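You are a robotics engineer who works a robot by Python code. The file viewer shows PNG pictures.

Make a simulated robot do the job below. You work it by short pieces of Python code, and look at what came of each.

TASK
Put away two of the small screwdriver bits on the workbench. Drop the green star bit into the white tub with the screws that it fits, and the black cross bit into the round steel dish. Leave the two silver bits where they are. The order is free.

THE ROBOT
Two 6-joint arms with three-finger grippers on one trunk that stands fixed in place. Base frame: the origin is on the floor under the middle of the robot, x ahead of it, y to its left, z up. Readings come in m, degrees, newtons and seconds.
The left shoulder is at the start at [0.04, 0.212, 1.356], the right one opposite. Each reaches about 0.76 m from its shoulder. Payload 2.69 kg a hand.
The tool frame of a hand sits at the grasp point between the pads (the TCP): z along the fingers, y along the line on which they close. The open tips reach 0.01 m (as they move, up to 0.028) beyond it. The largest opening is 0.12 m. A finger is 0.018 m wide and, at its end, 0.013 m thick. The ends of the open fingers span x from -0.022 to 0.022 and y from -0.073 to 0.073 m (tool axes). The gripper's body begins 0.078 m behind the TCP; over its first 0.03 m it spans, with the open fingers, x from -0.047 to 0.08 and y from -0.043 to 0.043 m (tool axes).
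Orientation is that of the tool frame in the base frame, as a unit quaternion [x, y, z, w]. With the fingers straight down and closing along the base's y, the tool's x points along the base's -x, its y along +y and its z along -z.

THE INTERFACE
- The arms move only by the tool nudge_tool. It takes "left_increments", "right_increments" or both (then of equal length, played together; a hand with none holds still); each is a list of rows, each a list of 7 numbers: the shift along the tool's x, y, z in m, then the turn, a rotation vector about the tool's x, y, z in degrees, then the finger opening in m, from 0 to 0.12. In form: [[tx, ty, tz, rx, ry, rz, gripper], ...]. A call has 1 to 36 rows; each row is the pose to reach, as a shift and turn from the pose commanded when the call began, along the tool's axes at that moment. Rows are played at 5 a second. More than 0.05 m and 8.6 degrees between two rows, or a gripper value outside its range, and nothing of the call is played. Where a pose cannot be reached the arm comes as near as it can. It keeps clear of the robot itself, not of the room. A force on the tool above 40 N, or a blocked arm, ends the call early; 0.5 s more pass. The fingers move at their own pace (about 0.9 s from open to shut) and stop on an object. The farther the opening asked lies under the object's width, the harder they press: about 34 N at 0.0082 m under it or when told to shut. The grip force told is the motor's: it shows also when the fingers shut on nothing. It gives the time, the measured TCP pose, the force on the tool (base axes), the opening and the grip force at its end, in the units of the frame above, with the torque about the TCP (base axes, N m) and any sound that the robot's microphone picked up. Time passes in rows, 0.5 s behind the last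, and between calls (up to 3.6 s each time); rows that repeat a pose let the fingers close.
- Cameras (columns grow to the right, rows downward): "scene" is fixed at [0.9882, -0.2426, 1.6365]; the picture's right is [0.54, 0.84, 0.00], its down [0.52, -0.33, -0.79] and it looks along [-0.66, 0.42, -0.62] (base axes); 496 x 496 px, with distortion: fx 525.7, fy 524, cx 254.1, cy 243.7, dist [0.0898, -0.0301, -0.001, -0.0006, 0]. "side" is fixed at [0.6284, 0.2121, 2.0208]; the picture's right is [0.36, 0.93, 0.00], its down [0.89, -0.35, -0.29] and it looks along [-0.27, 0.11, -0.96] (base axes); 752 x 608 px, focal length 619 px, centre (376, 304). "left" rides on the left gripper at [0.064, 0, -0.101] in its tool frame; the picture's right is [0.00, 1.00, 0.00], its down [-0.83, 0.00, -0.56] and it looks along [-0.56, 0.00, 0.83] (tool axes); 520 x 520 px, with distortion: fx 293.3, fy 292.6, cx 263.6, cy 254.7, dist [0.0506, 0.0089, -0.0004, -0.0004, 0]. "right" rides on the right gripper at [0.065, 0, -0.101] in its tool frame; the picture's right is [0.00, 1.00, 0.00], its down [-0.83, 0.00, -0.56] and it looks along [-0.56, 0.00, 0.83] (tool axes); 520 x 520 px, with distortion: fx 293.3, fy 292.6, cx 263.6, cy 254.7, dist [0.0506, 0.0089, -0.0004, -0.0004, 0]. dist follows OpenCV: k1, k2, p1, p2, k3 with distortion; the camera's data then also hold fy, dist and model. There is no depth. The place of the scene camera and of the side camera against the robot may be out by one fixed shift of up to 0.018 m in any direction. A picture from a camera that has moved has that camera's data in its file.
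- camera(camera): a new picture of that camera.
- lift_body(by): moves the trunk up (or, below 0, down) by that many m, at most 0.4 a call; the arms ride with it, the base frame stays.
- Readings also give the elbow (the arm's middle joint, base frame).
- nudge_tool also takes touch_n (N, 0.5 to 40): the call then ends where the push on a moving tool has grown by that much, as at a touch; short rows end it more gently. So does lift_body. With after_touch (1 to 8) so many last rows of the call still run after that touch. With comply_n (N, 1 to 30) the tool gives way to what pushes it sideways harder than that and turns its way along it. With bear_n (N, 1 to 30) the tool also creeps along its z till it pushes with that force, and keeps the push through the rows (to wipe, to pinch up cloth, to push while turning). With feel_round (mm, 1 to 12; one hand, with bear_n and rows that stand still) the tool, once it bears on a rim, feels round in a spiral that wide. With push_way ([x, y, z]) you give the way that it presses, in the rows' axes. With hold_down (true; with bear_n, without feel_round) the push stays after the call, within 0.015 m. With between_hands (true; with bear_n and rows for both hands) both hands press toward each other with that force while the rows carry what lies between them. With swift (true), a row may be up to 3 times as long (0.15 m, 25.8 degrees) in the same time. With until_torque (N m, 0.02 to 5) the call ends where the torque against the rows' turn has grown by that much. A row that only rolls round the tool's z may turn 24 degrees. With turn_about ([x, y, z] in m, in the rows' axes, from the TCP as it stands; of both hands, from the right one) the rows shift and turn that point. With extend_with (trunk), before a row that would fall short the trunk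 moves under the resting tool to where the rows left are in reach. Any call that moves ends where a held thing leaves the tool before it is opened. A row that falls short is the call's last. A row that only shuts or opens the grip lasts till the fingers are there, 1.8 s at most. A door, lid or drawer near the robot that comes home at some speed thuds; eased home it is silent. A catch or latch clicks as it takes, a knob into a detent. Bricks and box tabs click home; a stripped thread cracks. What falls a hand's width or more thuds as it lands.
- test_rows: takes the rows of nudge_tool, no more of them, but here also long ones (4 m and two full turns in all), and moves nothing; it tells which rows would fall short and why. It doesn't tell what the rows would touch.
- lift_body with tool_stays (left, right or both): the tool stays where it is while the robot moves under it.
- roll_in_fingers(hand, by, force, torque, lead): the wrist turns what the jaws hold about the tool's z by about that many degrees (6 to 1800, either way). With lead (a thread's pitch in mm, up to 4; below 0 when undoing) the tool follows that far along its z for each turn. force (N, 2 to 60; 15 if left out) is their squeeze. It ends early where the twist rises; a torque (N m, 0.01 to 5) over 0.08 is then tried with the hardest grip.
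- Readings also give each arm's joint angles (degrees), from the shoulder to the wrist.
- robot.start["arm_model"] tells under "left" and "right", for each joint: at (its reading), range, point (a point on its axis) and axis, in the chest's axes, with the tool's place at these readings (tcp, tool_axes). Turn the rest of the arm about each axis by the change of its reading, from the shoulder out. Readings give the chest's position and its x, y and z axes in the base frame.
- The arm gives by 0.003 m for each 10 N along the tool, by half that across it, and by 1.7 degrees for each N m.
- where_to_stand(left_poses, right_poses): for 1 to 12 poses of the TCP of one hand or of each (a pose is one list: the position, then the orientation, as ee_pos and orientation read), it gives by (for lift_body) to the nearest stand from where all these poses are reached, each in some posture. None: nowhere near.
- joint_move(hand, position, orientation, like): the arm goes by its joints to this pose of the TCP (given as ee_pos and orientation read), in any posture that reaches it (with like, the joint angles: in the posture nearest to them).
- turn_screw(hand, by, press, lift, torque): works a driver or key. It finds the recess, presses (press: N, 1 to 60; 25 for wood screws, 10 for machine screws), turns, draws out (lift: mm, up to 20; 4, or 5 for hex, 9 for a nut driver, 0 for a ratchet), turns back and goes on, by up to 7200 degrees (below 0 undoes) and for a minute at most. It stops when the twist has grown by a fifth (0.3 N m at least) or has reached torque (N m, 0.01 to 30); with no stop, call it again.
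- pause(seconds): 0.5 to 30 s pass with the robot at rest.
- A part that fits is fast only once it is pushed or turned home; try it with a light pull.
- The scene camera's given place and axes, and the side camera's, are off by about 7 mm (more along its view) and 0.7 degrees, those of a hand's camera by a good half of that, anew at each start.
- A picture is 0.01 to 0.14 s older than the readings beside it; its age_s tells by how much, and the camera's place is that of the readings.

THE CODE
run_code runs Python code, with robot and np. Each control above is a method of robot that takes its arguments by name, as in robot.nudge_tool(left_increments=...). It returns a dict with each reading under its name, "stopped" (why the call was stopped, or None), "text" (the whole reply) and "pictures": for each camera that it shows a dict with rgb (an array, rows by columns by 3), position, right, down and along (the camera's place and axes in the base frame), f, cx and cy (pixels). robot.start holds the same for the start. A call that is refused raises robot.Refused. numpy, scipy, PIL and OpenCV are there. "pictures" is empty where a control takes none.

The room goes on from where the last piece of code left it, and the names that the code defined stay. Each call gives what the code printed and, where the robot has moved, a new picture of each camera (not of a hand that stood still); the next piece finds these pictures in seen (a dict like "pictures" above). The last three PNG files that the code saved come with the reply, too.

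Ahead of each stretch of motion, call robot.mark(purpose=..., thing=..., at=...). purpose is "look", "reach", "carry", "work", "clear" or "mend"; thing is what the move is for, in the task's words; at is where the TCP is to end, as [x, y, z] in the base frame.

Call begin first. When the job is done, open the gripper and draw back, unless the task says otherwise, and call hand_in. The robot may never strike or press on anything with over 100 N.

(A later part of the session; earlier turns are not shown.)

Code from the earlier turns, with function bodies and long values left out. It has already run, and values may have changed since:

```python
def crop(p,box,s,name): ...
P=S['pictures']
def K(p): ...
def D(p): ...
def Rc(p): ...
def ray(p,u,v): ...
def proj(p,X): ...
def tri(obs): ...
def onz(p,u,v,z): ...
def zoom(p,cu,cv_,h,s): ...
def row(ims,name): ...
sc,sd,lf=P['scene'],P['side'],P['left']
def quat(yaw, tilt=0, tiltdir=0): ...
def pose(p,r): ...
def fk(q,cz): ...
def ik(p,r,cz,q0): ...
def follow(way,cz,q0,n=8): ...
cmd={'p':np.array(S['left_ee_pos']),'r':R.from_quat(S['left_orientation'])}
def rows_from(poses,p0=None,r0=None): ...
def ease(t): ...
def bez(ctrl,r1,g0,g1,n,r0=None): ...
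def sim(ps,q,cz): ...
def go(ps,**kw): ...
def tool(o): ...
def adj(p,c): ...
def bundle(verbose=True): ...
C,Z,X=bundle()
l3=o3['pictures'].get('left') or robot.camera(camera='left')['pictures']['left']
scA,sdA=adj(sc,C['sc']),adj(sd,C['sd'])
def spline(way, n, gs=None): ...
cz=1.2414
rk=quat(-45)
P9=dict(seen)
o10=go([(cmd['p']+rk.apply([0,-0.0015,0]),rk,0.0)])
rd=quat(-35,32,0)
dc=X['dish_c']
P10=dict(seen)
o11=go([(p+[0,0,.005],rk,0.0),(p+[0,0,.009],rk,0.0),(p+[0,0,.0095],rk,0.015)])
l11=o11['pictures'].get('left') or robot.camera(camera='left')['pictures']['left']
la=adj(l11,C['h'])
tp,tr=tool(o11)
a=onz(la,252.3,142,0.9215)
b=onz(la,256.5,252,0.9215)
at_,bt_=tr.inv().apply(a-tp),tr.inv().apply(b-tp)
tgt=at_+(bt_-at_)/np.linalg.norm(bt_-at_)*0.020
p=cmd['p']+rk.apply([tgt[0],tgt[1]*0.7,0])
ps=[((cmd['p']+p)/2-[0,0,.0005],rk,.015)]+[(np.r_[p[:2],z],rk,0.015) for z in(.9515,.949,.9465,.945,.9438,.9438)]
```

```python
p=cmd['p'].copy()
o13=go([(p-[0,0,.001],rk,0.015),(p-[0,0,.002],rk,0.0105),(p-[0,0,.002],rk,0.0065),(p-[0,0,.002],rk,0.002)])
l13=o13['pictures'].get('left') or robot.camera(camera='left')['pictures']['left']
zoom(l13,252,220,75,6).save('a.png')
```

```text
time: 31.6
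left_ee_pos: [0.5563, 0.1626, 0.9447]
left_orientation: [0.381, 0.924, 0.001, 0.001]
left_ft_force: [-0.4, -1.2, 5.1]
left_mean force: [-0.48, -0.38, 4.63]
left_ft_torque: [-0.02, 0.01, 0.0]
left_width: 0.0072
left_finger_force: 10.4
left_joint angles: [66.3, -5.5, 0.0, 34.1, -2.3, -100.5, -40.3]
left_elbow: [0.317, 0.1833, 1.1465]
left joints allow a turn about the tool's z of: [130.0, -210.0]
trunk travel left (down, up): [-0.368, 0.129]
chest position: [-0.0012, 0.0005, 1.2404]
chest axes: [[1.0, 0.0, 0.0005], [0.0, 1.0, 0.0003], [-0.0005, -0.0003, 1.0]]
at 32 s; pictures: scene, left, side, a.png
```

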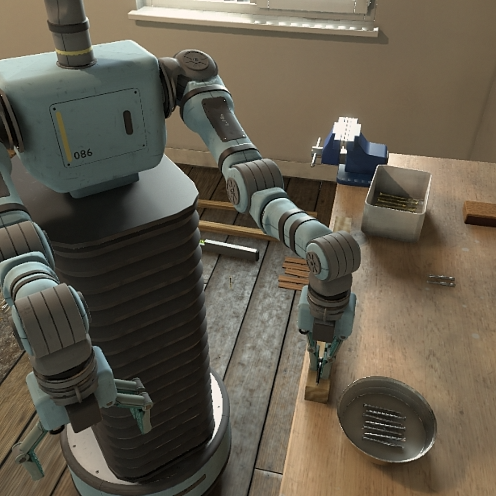

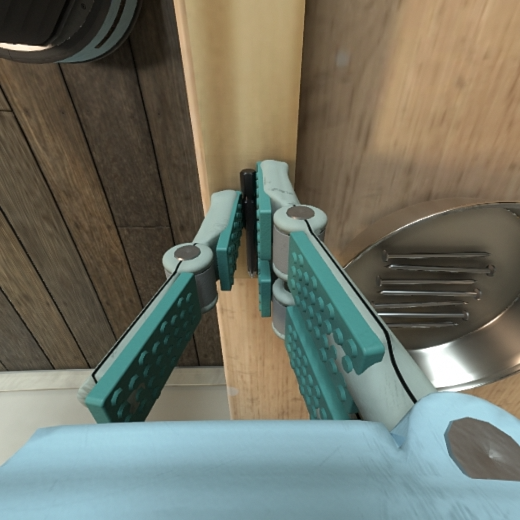

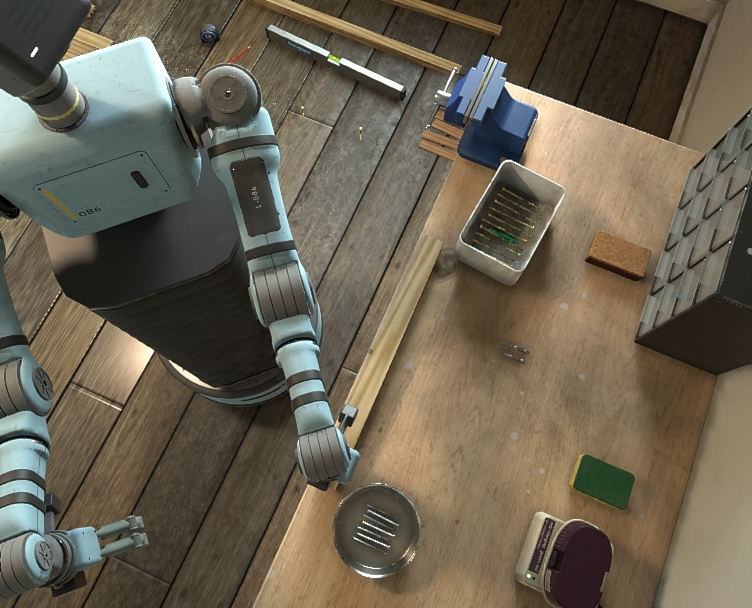

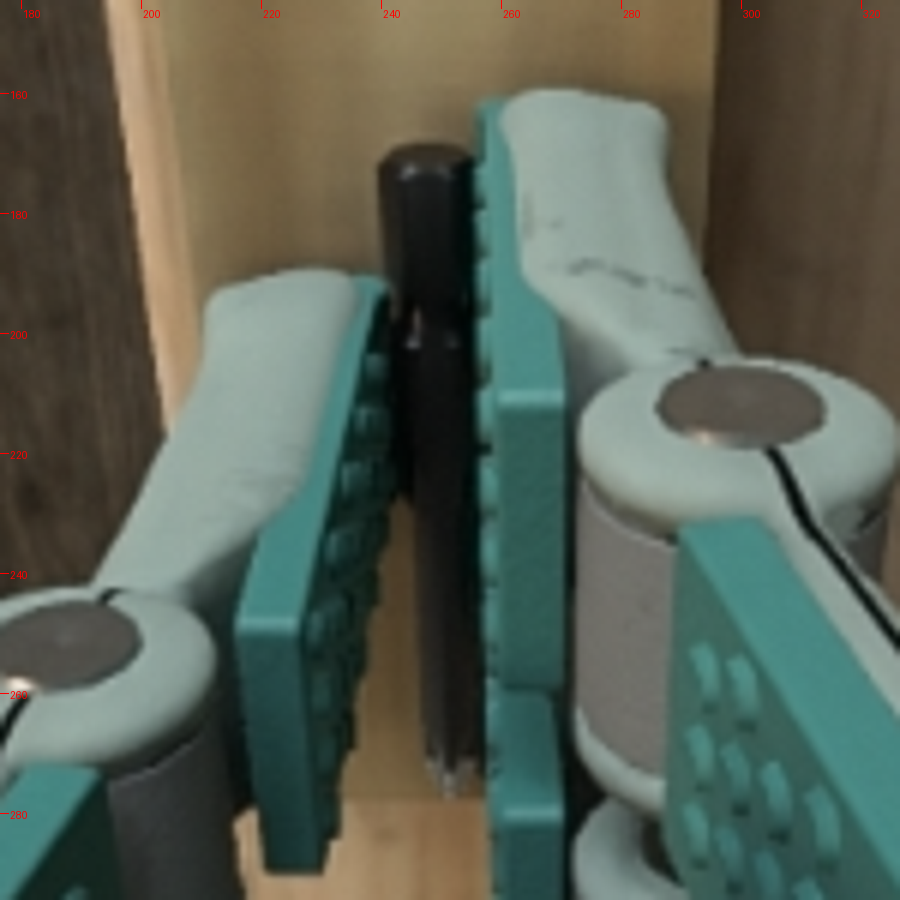

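```python
rd=quat(-45,30,0)
ps=spline([((0.560,0.163,0.972),quat(-45,1,0),.002),((0.606,0.172,0.985),quat(-45,13,0),.002),((0.654,0.186,0.963),quat(-45,26,0),.002),((0.667,0.191,0.93),rd,.002)],12)
t=robot.test_rows(left_increments=rows_from(ps))['text'];print(t)
for p,r,_ in ps[-7:]:
    Q=p+r.apply([[.02,0,.028],[-.037,0,.028],[.022,.017,.027],[0.009,-.017,.027],[.009,-.025,-.01],[.08,-.043,-.078]])
    print([(round(float(np.linalg.norm(x[:2]-dc[:2])),3),round(float(x[2]),3)) for x in Q])
if t.startswith('every'):
    robot.mark(purpose='carry',thing='black cross bit',at=[0.667,0.191,0.93])
    o14=go(ps)
```

```text
every row is in reach
[(0.084, 0.954), (0.061, 0.964), (0.075, 0.958), (0.091, 0.954), (0.106, 0.989), (0.181, 1.039)]
[(0.063, 0.949), (0.044, 0.962), (0.055, 0.953), (0.069, 0.948), (0.087, 0.981), (0.167, 1.025)]
[(0.044, 0.939), (0.033, 0.955), (0.041, 0.944), (0.049, 0.938), (0.07, 0.97), (0.154, 1.007)]
[(0.034, 0.929), (0.029, 0.947), (0.034, 0.935), (0.037, 0.928), (0.059, 0.959), (0.146, 0.992)]
[(0.028, 0.918), (0.028, 0.937), (0.032, 0.924), (0.029, 0.916), (0.053, 0.946), (0.141, 0.976)]
[(0.026, 0.906), (0.029, 0.926), (0.031, 0.912), (0.025, 0.905), (0.049, 0.934), (0.139, 0.963)]
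[(0.025, 0.899), (0.029, 0.919), (0.031, 0.905), (0.023, 0.897), (0.047, 0.927), (0.138, 0.954)]
time: 33.8
left_ee_pos: [0.6373, 0.182, 0.977]
left_orientation: [0.377, 0.907, 0.071, 0.172]
left_ft_force: [0.2, -0.3, -0.4]
left_ft_torque: [0.02, 0.02, -0.03]
left_width: 0.0
left_finger_force: 26.9
left_joint angles: [65.7, -3.4, 0.0, 39.4, -2.5, -83.7, -42.3]
left_elbow: [0.3153, 0.1941, 1.1429]
left joints allow a turn about the tool's z of: [130.0, -210.0]
trunk travel left (down, up): [-0.368, 0.129]
chest position: [-0.0, -0.0008, 1.2403]
chest axes: [[1.0, 0.0, -0.0002], [0.0, 1.0, 0.0002], [0.0002, -0.0002, 1.0]]
stopped in row 8 (left hand): the held thing left the tool; the commanded pose is now the measured one
at 34 s; pictures: scene, left, side
```

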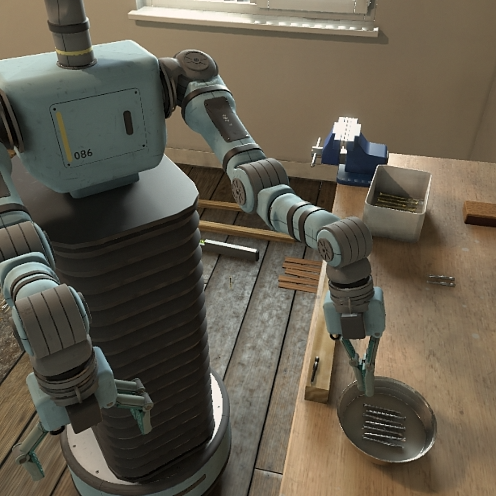

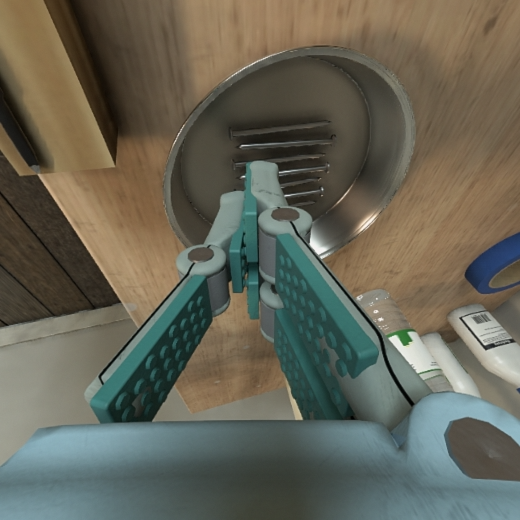

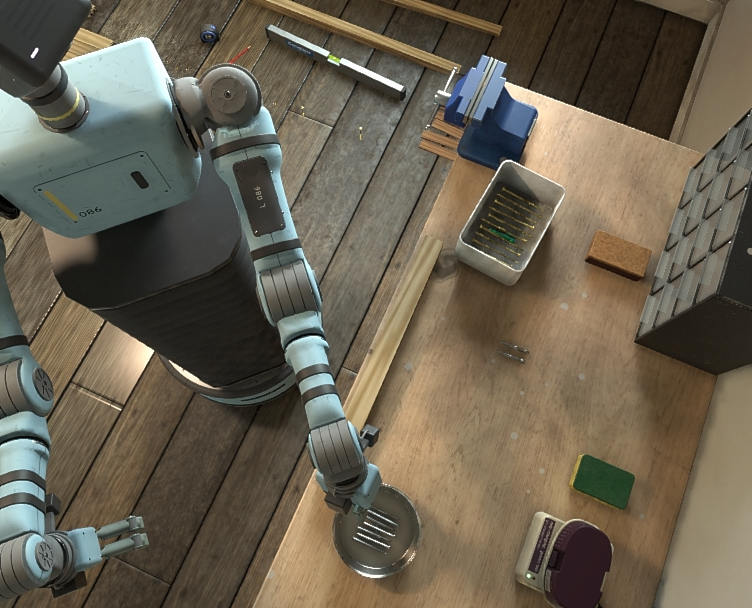

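```python
P14=dict(seen)
row([zoom(sc,320,378,30,8),zoom(P14['scene'],320,378,30,8),zoom(P14['left'],60,130,60,5)],'a.png')
rt0=P['right']
row([zoom(rt0,85,235,45,8),zoom(P14['left'],250,185,35,10)],'b.png')
row([zoom(P14['scene'],365,372,35,10),zoom(P14['side'],125,535,30,12)],'c.png')
```

```text
at 34 s; pictures: a.png, b.png, c.png
```

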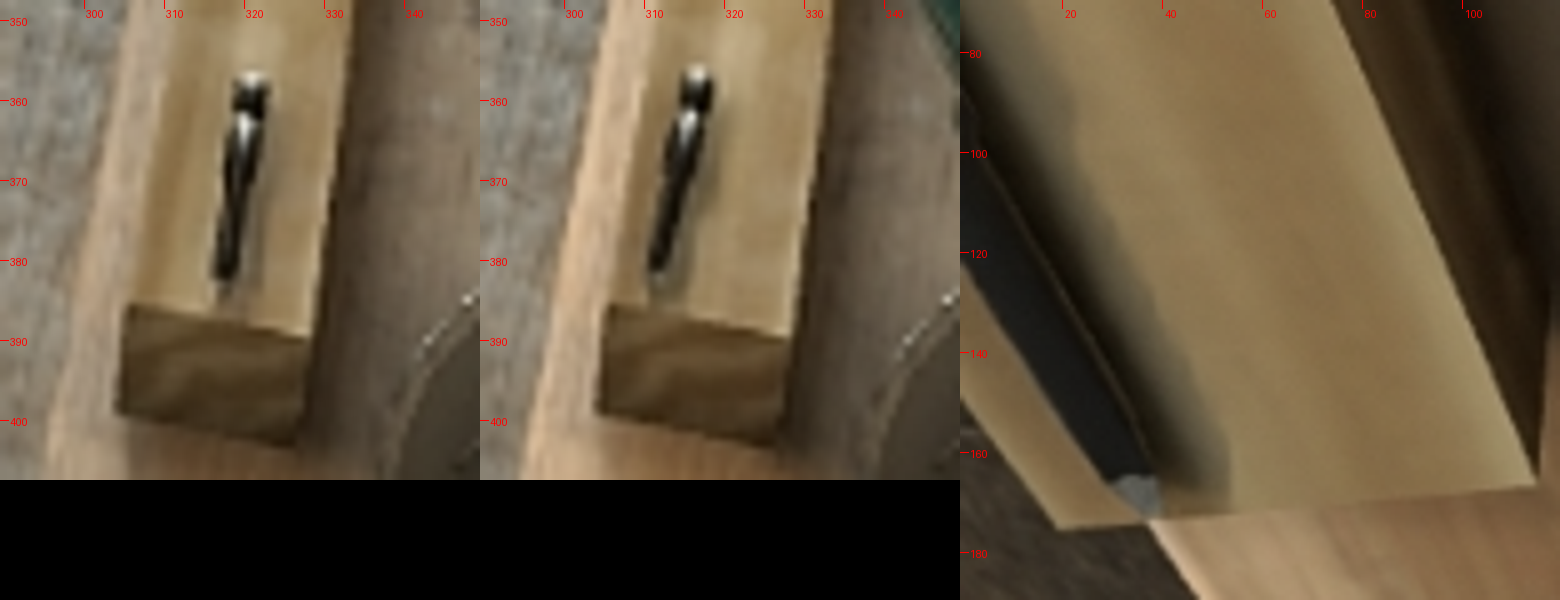

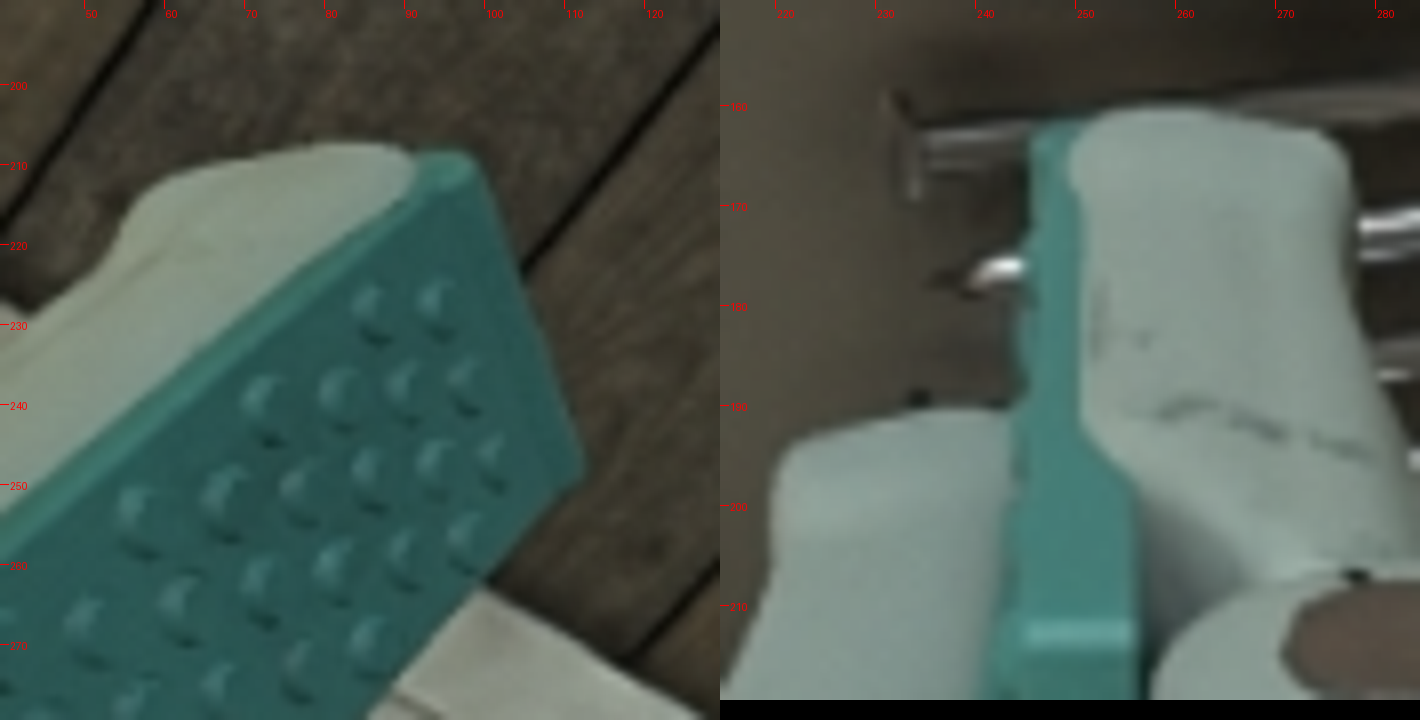

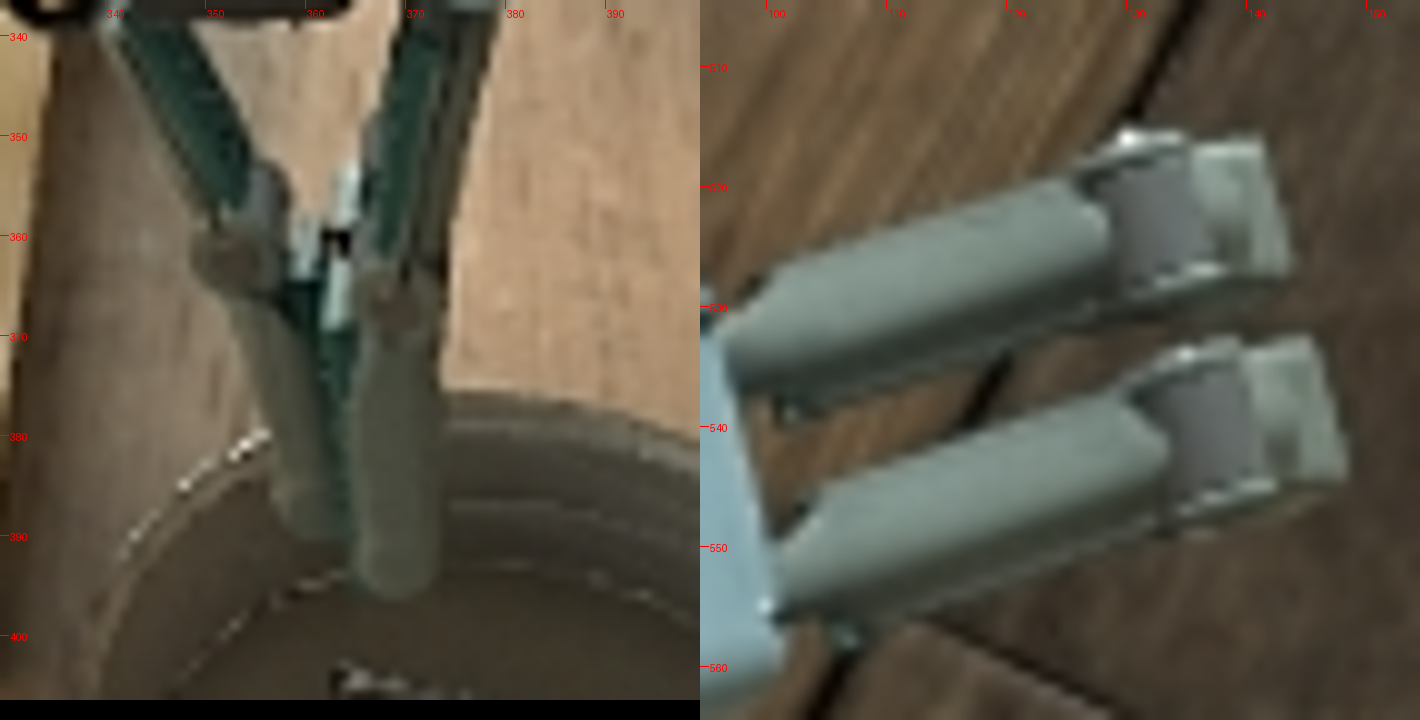

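```python
print([r[2] for r in ps])
da=onz(scA,316.7,356.5,.9215)-onz(scA,321,357.3,.9215);db=onz(scA,311.2,383,.9215)-onz(scA,317.2,384,.9215)
a2,b2=a+da,b+db;u=(b2-a2)/np.linalg.norm(b2-a2);yaw=np.degrees(np.arctan2(u[1],u[0]));g2=a2+0.023*u
print(a2,b2,yaw,g2)
rk2=quat(yaw)
ps=spline([((0.585,0.163,0.983),quat(yaw,6,0),.014),((g2[0],g2[1],0.964),rk2,.014)],7,gs=0.014)
t=robot.test_rows(left_increments=rows_from(ps))['text'];print(t)
if t.startswith('every'):
    robot.mark(purpose='mend',thing='black cross bit',at=[float(g2[0]),float(g2[1]),0.964])
    o15=go([(p,r,0.014) for p,r,_ in ps])
    l15=o15['pictures'].get('left') or robot.camera(camera='left')['pictures']['left']
    zoom(l15,252,195,75,7).save('a.png')
```

```text
[0.002, 0.002, 0.002, 0.002, 0.002, 0.002, 0.002, 0.002, 0.002, 0.002, 0.002, 0.002]
[0.53914893 0.17085514 0.9215    ] [0.57806561 0.1294788  0.9215    ] -46.754622080615555 [0.55490679 0.15410133 0.9215    ]
every row is in reach
time: 35.8
left_ee_pos: [0.5549, 0.1555, 0.9633]
left_orientation: [0.396, 0.918, 0.0, 0.001]
left_ft_force: [-0.3, -0.9, 0.1]
left_ft_torque: [-0.04, 0.06, -0.02]
left_width: 0.0139
left_finger_force: 0.0
left_joint angles: [66.1, -6.5, 0.0, 39.1, -2.7, -105.2, -41.5]
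left_elbow: [0.3186, 0.1801, 1.1477]
left joints allow a turn about the tool's z of: [130.0, -210.0]
trunk travel left (down, up): [-0.368, 0.129]
chest position: [-0.0, -0.0006, 1.2403]
chest axes: [[1.0, 0.0, -0.0002], [0.0, 1.0, 0.0], [0.0002, 0.0, 1.0]]
at 36 s; pictures: scene, left, side, a.png
```

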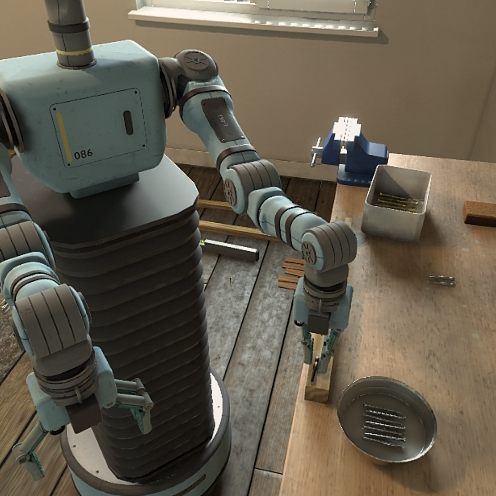

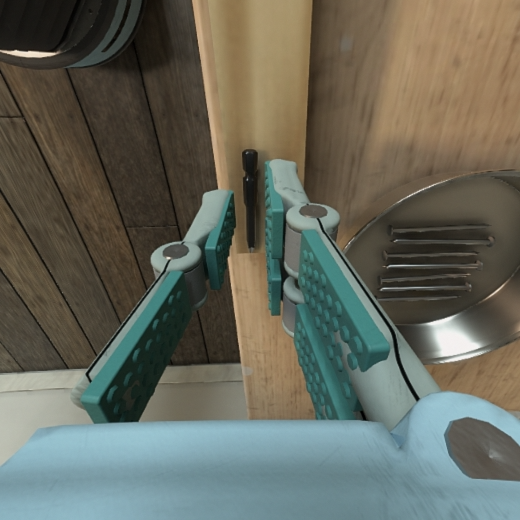

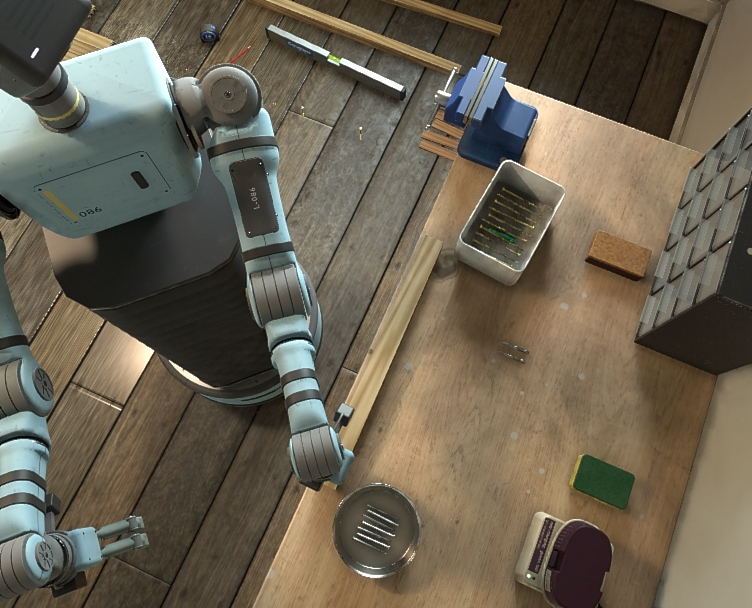

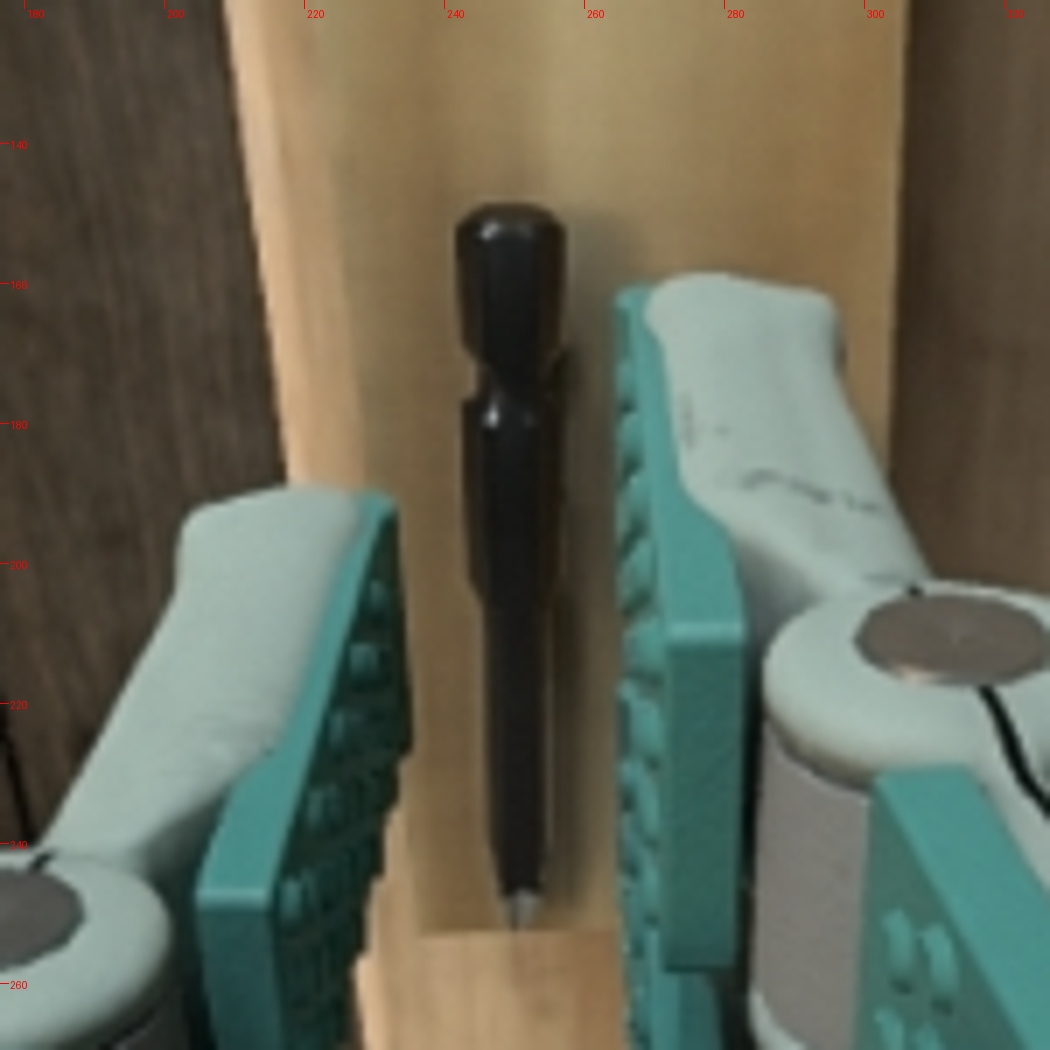

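```python
la=adj(l15,C['h']);tp,tr=tool(o15)
tf=lambda u,v,z:tr.inv().apply(onz(la,u,v,z)-tp)
at_,bt_=tf(249.3,150.5,.9215),tf(250.5,251,.9215)
print(at_.round(4),bt_.round(4),np.degrees(np.arctan2((at_-bt_)[1],(at_-bt_)[0])))
print('edge',tf(222,130,.918).round(4),tf(229,185,.918).round(4),tf(236.3,253,.918).round(4))
```

```text
[0.0216 0.0004 0.0418] [-0.034  -0.001   0.0419] 1.4261989928154346
edge [ 0.0297 -0.0118  0.0452] [ 0.0039 -0.0107  0.0453] [-0.0376 -0.0096  0.0454]
at 36 s; pictures: none, as the robot has not moved
```

```python
rk3=quat(yaw-1.0)
p=cmd['p']+rk2.apply([0,0.0005,0])
robot.mark(purpose='mend',thing='black cross bit',at=[float(p[0]),float(p[1]),0.944])
o16=go([(np.r_[p[:2],z],rk3,0.014) for z in(.960,.955,.9505,.947,.9445,.9425)],touch_n=14)
l16=o16['pictures'].get('left') or robot.camera(camera='left')['pictures']['left']
zoom(l16,252,215,75,6).save('a.png')
```

```text
time: 37.3
left_ee_pos: [0.5548, 0.1553, 0.9463]
left_orientation: [0.404, 0.915, 0.003, 0.001]
left_ft_force: [-0.2, 0.7, 6.3]
left_ft_torque: [0.07, -0.09, 0.01]
left_width: 0.0139
left_finger_force: 0.0
left_joint angles: [65.5, -6.6, 0.0, 35.7, -2.9, -101.2, -42.3]
left_elbow: [0.3166, 0.18, 1.1458]
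left joints allow a turn about the tool's z of: [130.0, -210.0]
trunk travel left (down, up): [-0.368, 0.129]
chest position: [-0.0012, -0.0002, 1.2406]
chest axes: [[1.0, 0.0, 0.0011], [0.0, 1.0, 0.0003], [-0.0011, -0.0003, 1.0]]
at 37 s; pictures: scene, left, side, a.png
```

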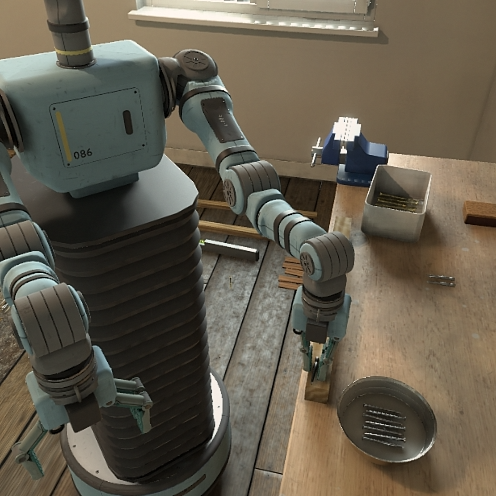

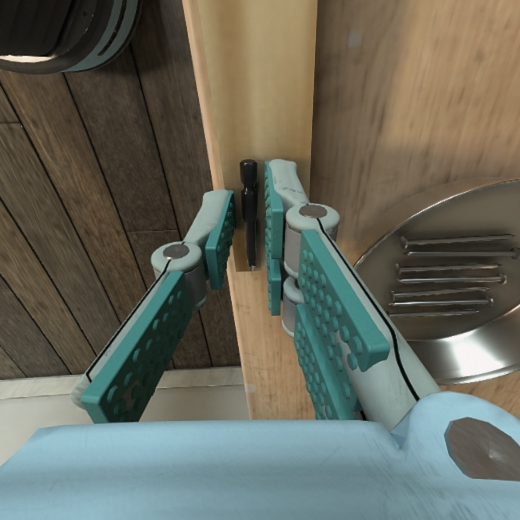

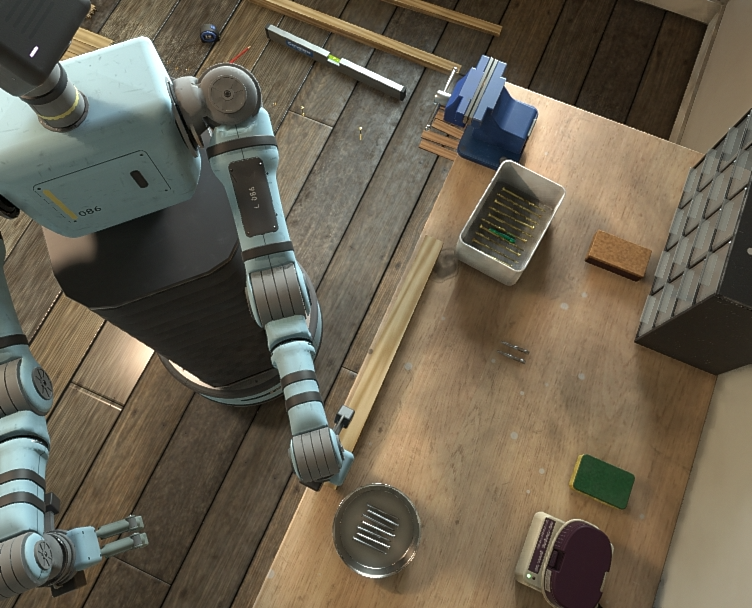

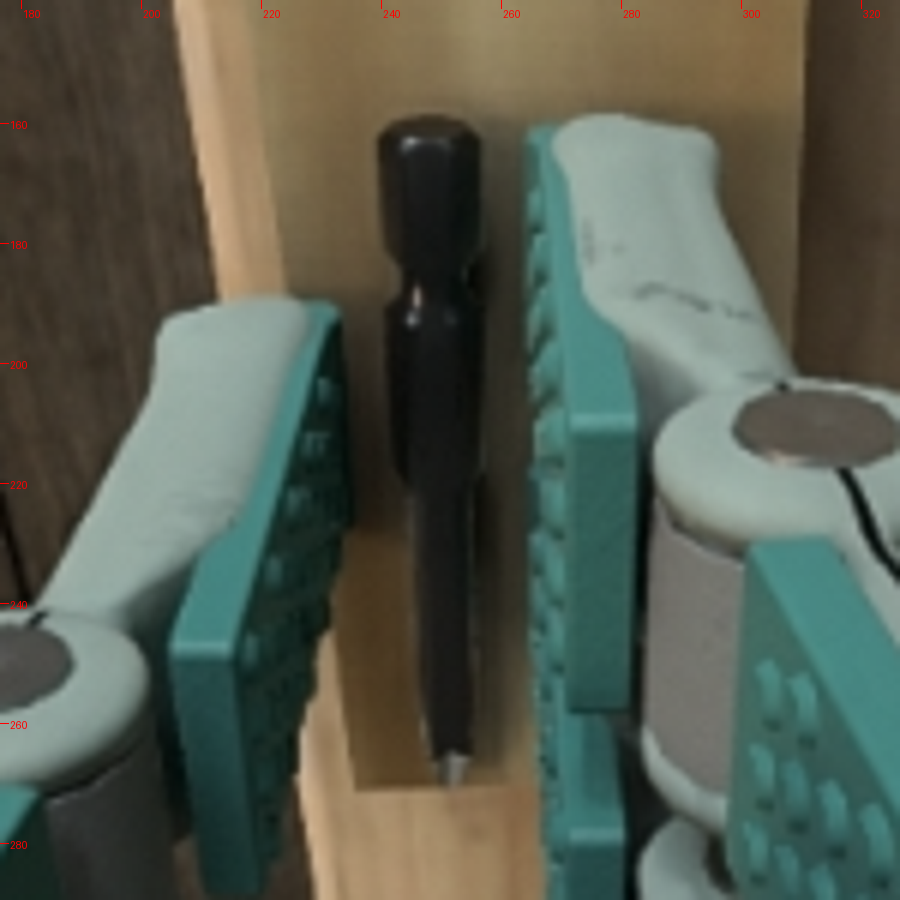

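```python
o17=go([(cmd['p'],rk3,0.0)])
l17=o17['pictures'].get('left') or robot.camera(camera='left')['pictures']['left']
row([zoom(l17,252,215,75,5),zoom(l3,252,215,75,5)],'a.png')
```

```text
time: 42.5
left_ee_pos: [0.5539, 0.1546, 0.944]
left_orientation: [0.405, 0.914, -0.001, 0.002]
left_ft_force: [-1.1, 0.2, 4.9]
left_mean force: [-1.06, -0.18, 5.25]
left_ft_torque: [0.06, 0.05, 0.02]
left_width: 0.0075
left_finger_force: 10.2
left_joint angles: [65.5, -6.5, 0.0, 35.7, -2.7, -101.3, -42.3]
left_elbow: [0.3177, 0.1798, 1.146]
left joints allow a turn about the tool's z of: [130.0, -210.0]
trunk travel left (down, up): [-0.368, 0.129]
chest position: [-0.0007, -0.0002, 1.2406]
chest axes: [[1.0, 0.0, 0.0007], [0.0, 1.0, 0.0003], [-0.0007, -0.0003, 1.0]]
at 43 s; pictures: scene, left, side, a.png
```

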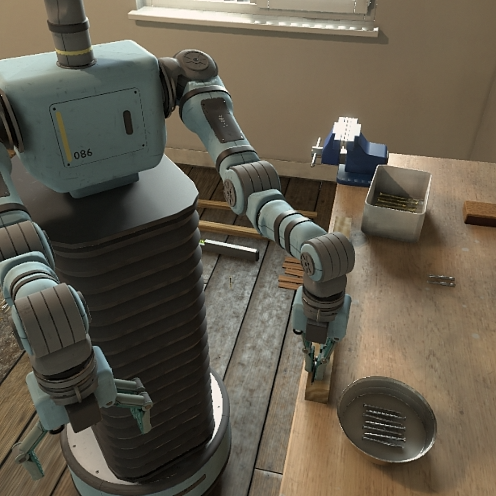

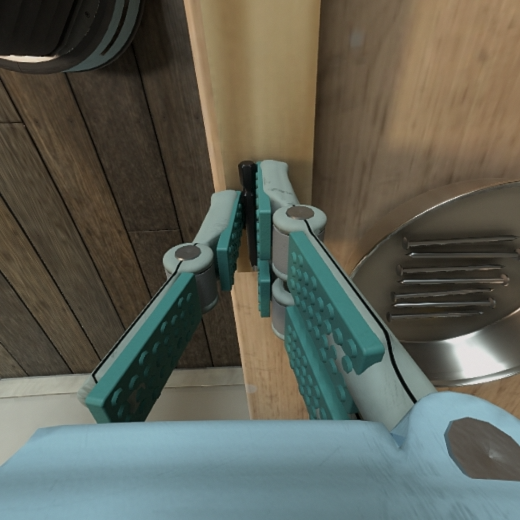

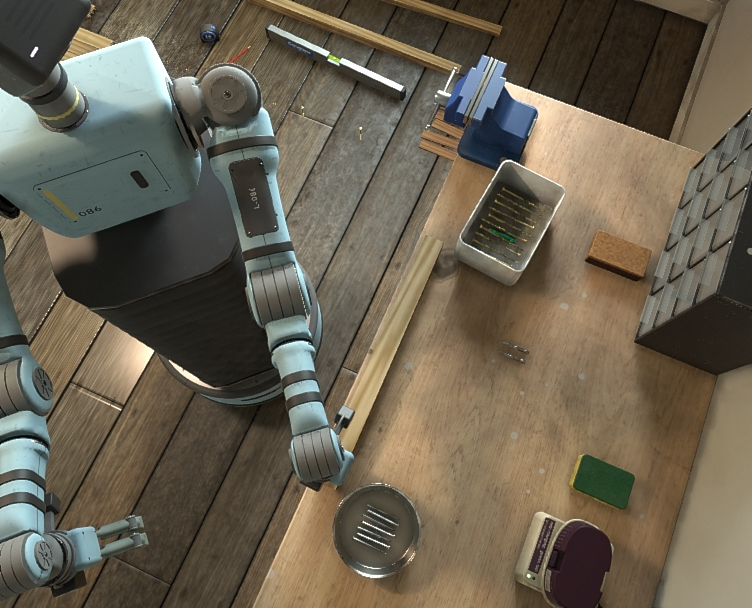

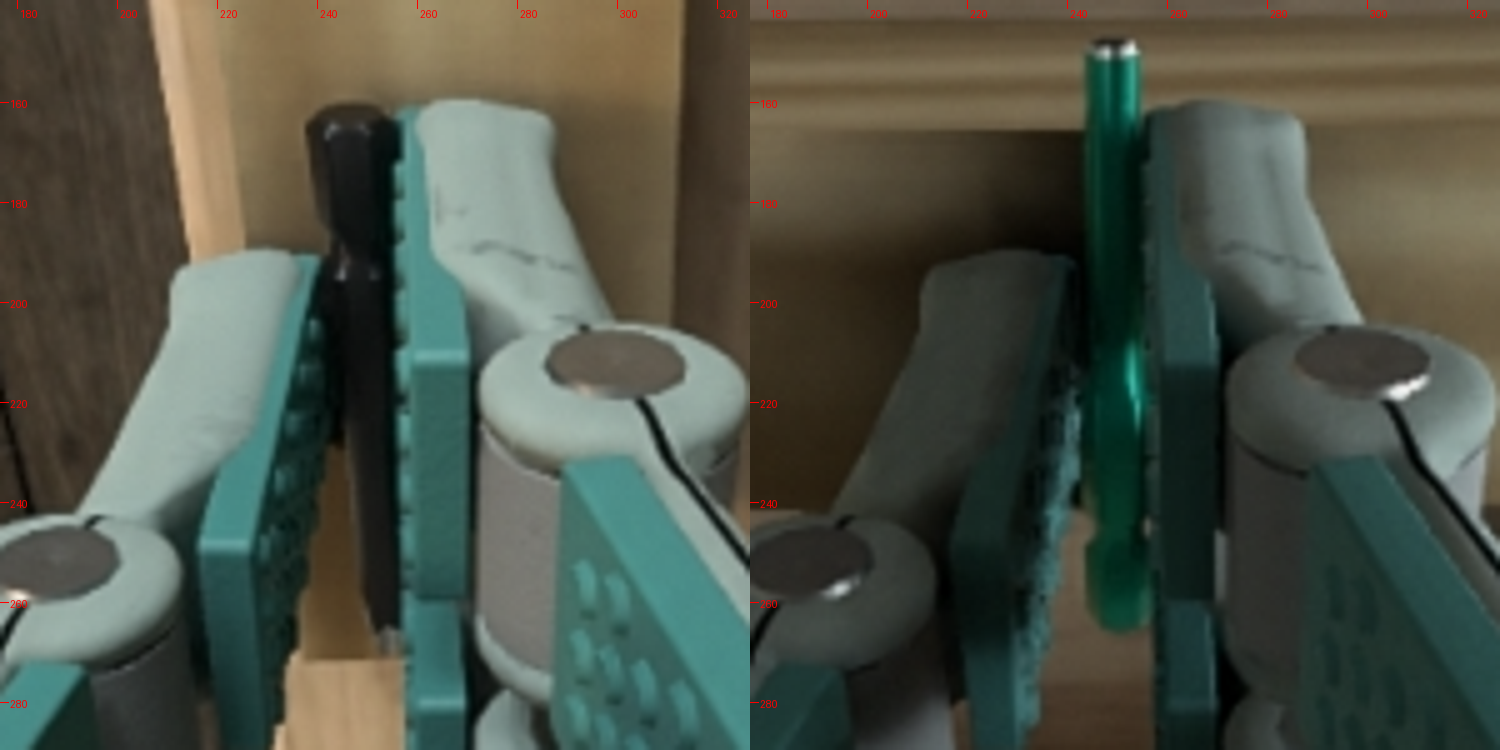

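```python
c=robot.camera(camera='left');print(c['text'][:200]);la_=c['pictures']['left']
o=robot.pause(seconds=0.5)
print({k:v for k,v in o.items() if k.startswith('left') or k=='time'})
lb_=robot.camera(camera='left')['pictures']['left']
row([zoom(x,250,215,62,8).crop((270,0,700,992)) for x in(l16,l17,lb_,l13)],'a.png')
```

```text
taken
{'time': 43.0, 'left_ee_pos': [0.5539, 0.1546, 0.944], 'left_orientation': [0.405, 0.914, -0.001, 0.002], 'left_ft_force': [-0.6, 0.0, 5.0], 'left_mean force': [-1.09, -0.39, 5.26], 'left_ft_torque': [0.09, 0.07, -0.02], 'left_width': 0.0075, 'left_finger_force': 10.5, 'left_joint angles': [65.5, -6.5, 0.0, 35.7, -2.7, -101.3, -42.3], 'left_elbow': [0.3177, 0.1798, 1.146]}
at 43 s; pictures: scene, side, a.png
```

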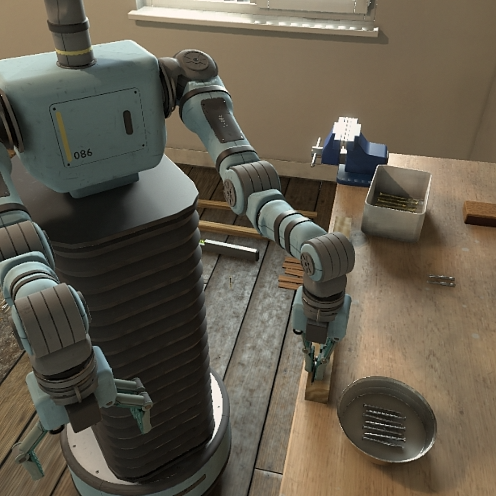

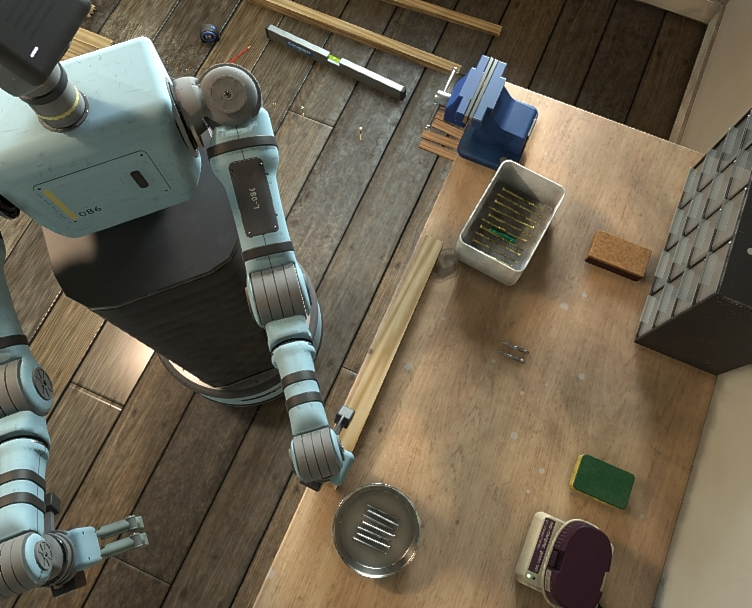

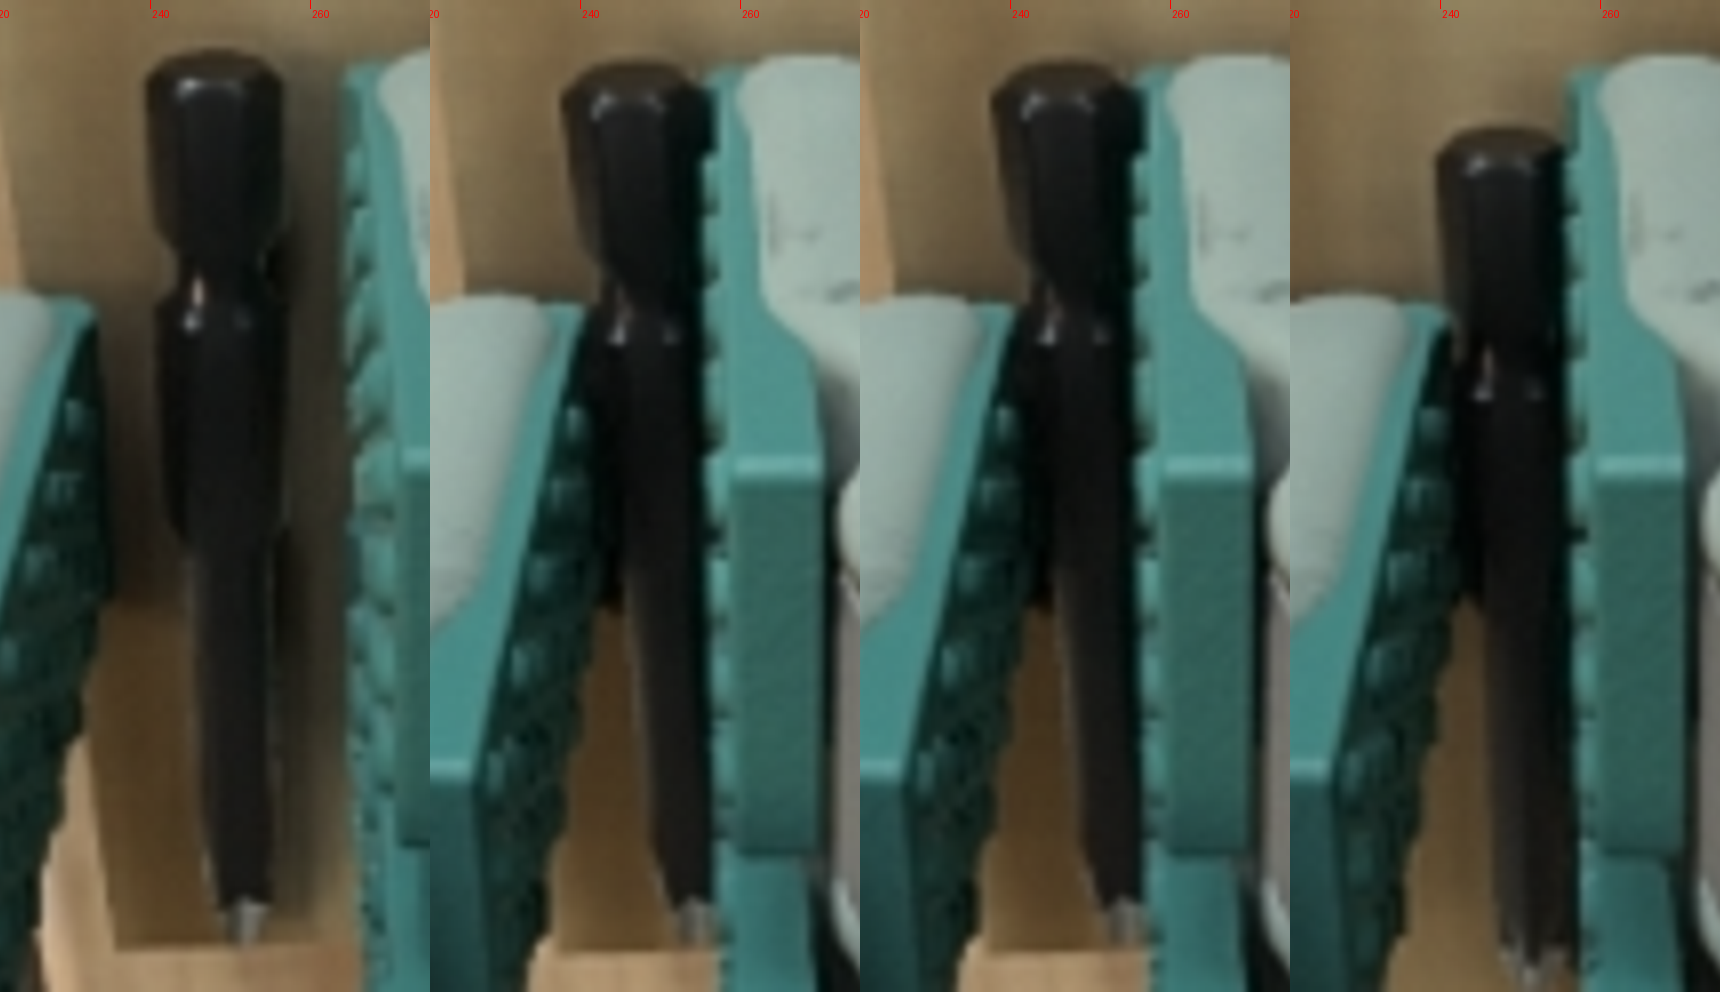

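```python
p=cmd['p'].copy()
o18=go([(p+[0,0,.0008],rk3,0.0),(p+[0,0,.0016],rk3,0.0)])
l18=o18['pictures'].get('left') or robot.camera(camera='left')['pictures']['left']
row([zoom(x,250,215,62,8).crop((270,0,700,992)) for x in(l17,l18)],'a.png')
```

```text
time: 43.5
left_ee_pos: [0.5539, 0.1546, 0.944]
left_orientation: [0.405, 0.914, -0.002, 0.001]
left_ft_force: [-1.2, -0.5, 1.4]
left_ft_torque: [-0.03, 0.04, 0.0]
left_width: 0.0075
left_finger_force: 10.6
left_joint angles: [65.5, -6.5, 0.0, 35.7, -2.6, -101.3, -42.3]
left_elbow: [0.3177, 0.1798, 1.146]
left joints allow a turn about the tool's z of: [130.0, -210.0]
trunk travel left (down, up): [-0.368, 0.129]
chest position: [-0.0006, -0.0007, 1.2406]
chest axes: [[1.0, 0.0, 0.0005], [0.0, 1.0, 0.0003], [-0.0005, -0.0003, 1.0]]
at 44 s; pictures: scene, side, a.png
```

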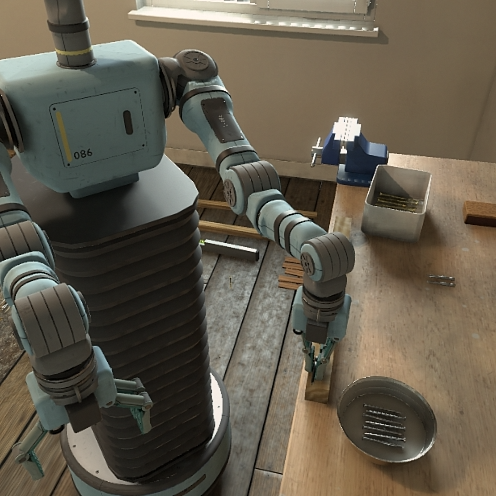

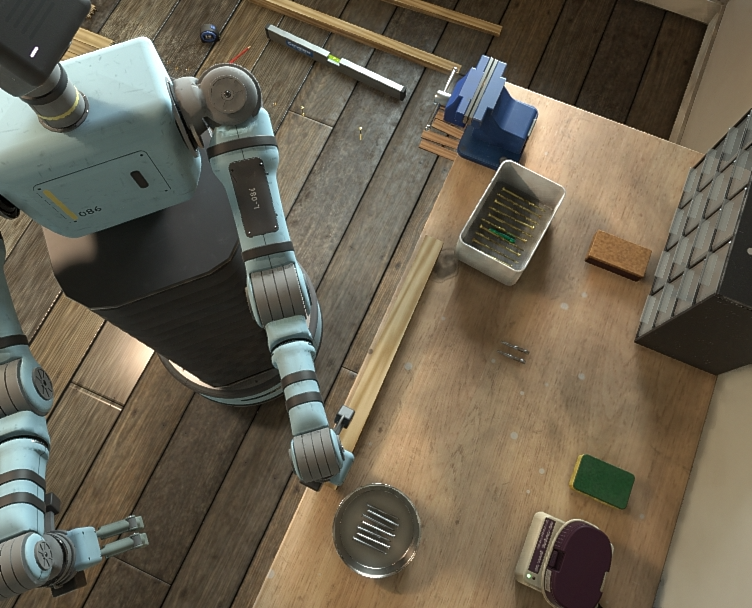

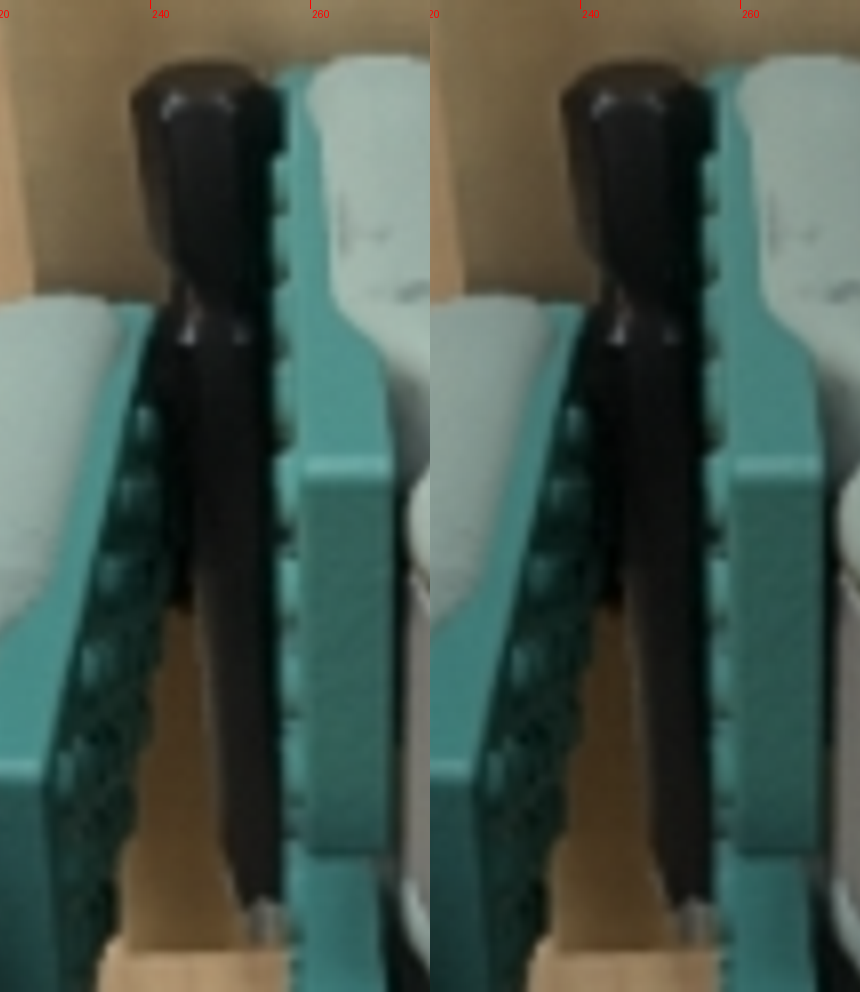

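```python
p=cmd['p'].copy()
o19=go([(p+[0,0,z],rk3,0.0) for z in(.0004,.0008,.0012,.0016)])
l19=o19['pictures'].get('left') or robot.camera(camera='left')['pictures']['left']
row([zoom(x,250,215,62,8).crop((270,0,700,992)) for x in(l18,l19)],'a.png')
```

```text
time: 44.4
left_ee_pos: [0.5542, 0.1549, 0.9441]
left_orientation: [0.405, 0.914, -0.002, 0.001]
left_ft_force: [-0.4, 0.2, 0.4]
left_ft_torque: [0.02, 0.03, 0.01]
left_width: 0.0075
left_finger_force: 10.2
left_joint angles: [65.4, -6.5, 0.0, 36.1, -2.6, -101.6, -42.3]
left_elbow: [0.3155, 0.1787, 1.1442]
left joints allow a turn about the tool's z of: [130.0, -210.0]
trunk travel left (down, up): [-0.368, 0.129]
chest position: [0.0006, -0.0001, 1.2408]
chest axes: [[1.0, 0.0, -0.0001], [0.0, 1.0, 0.0], [0.0001, 0.0, 1.0]]
at 44 s; pictures: scene, side, a.png
```

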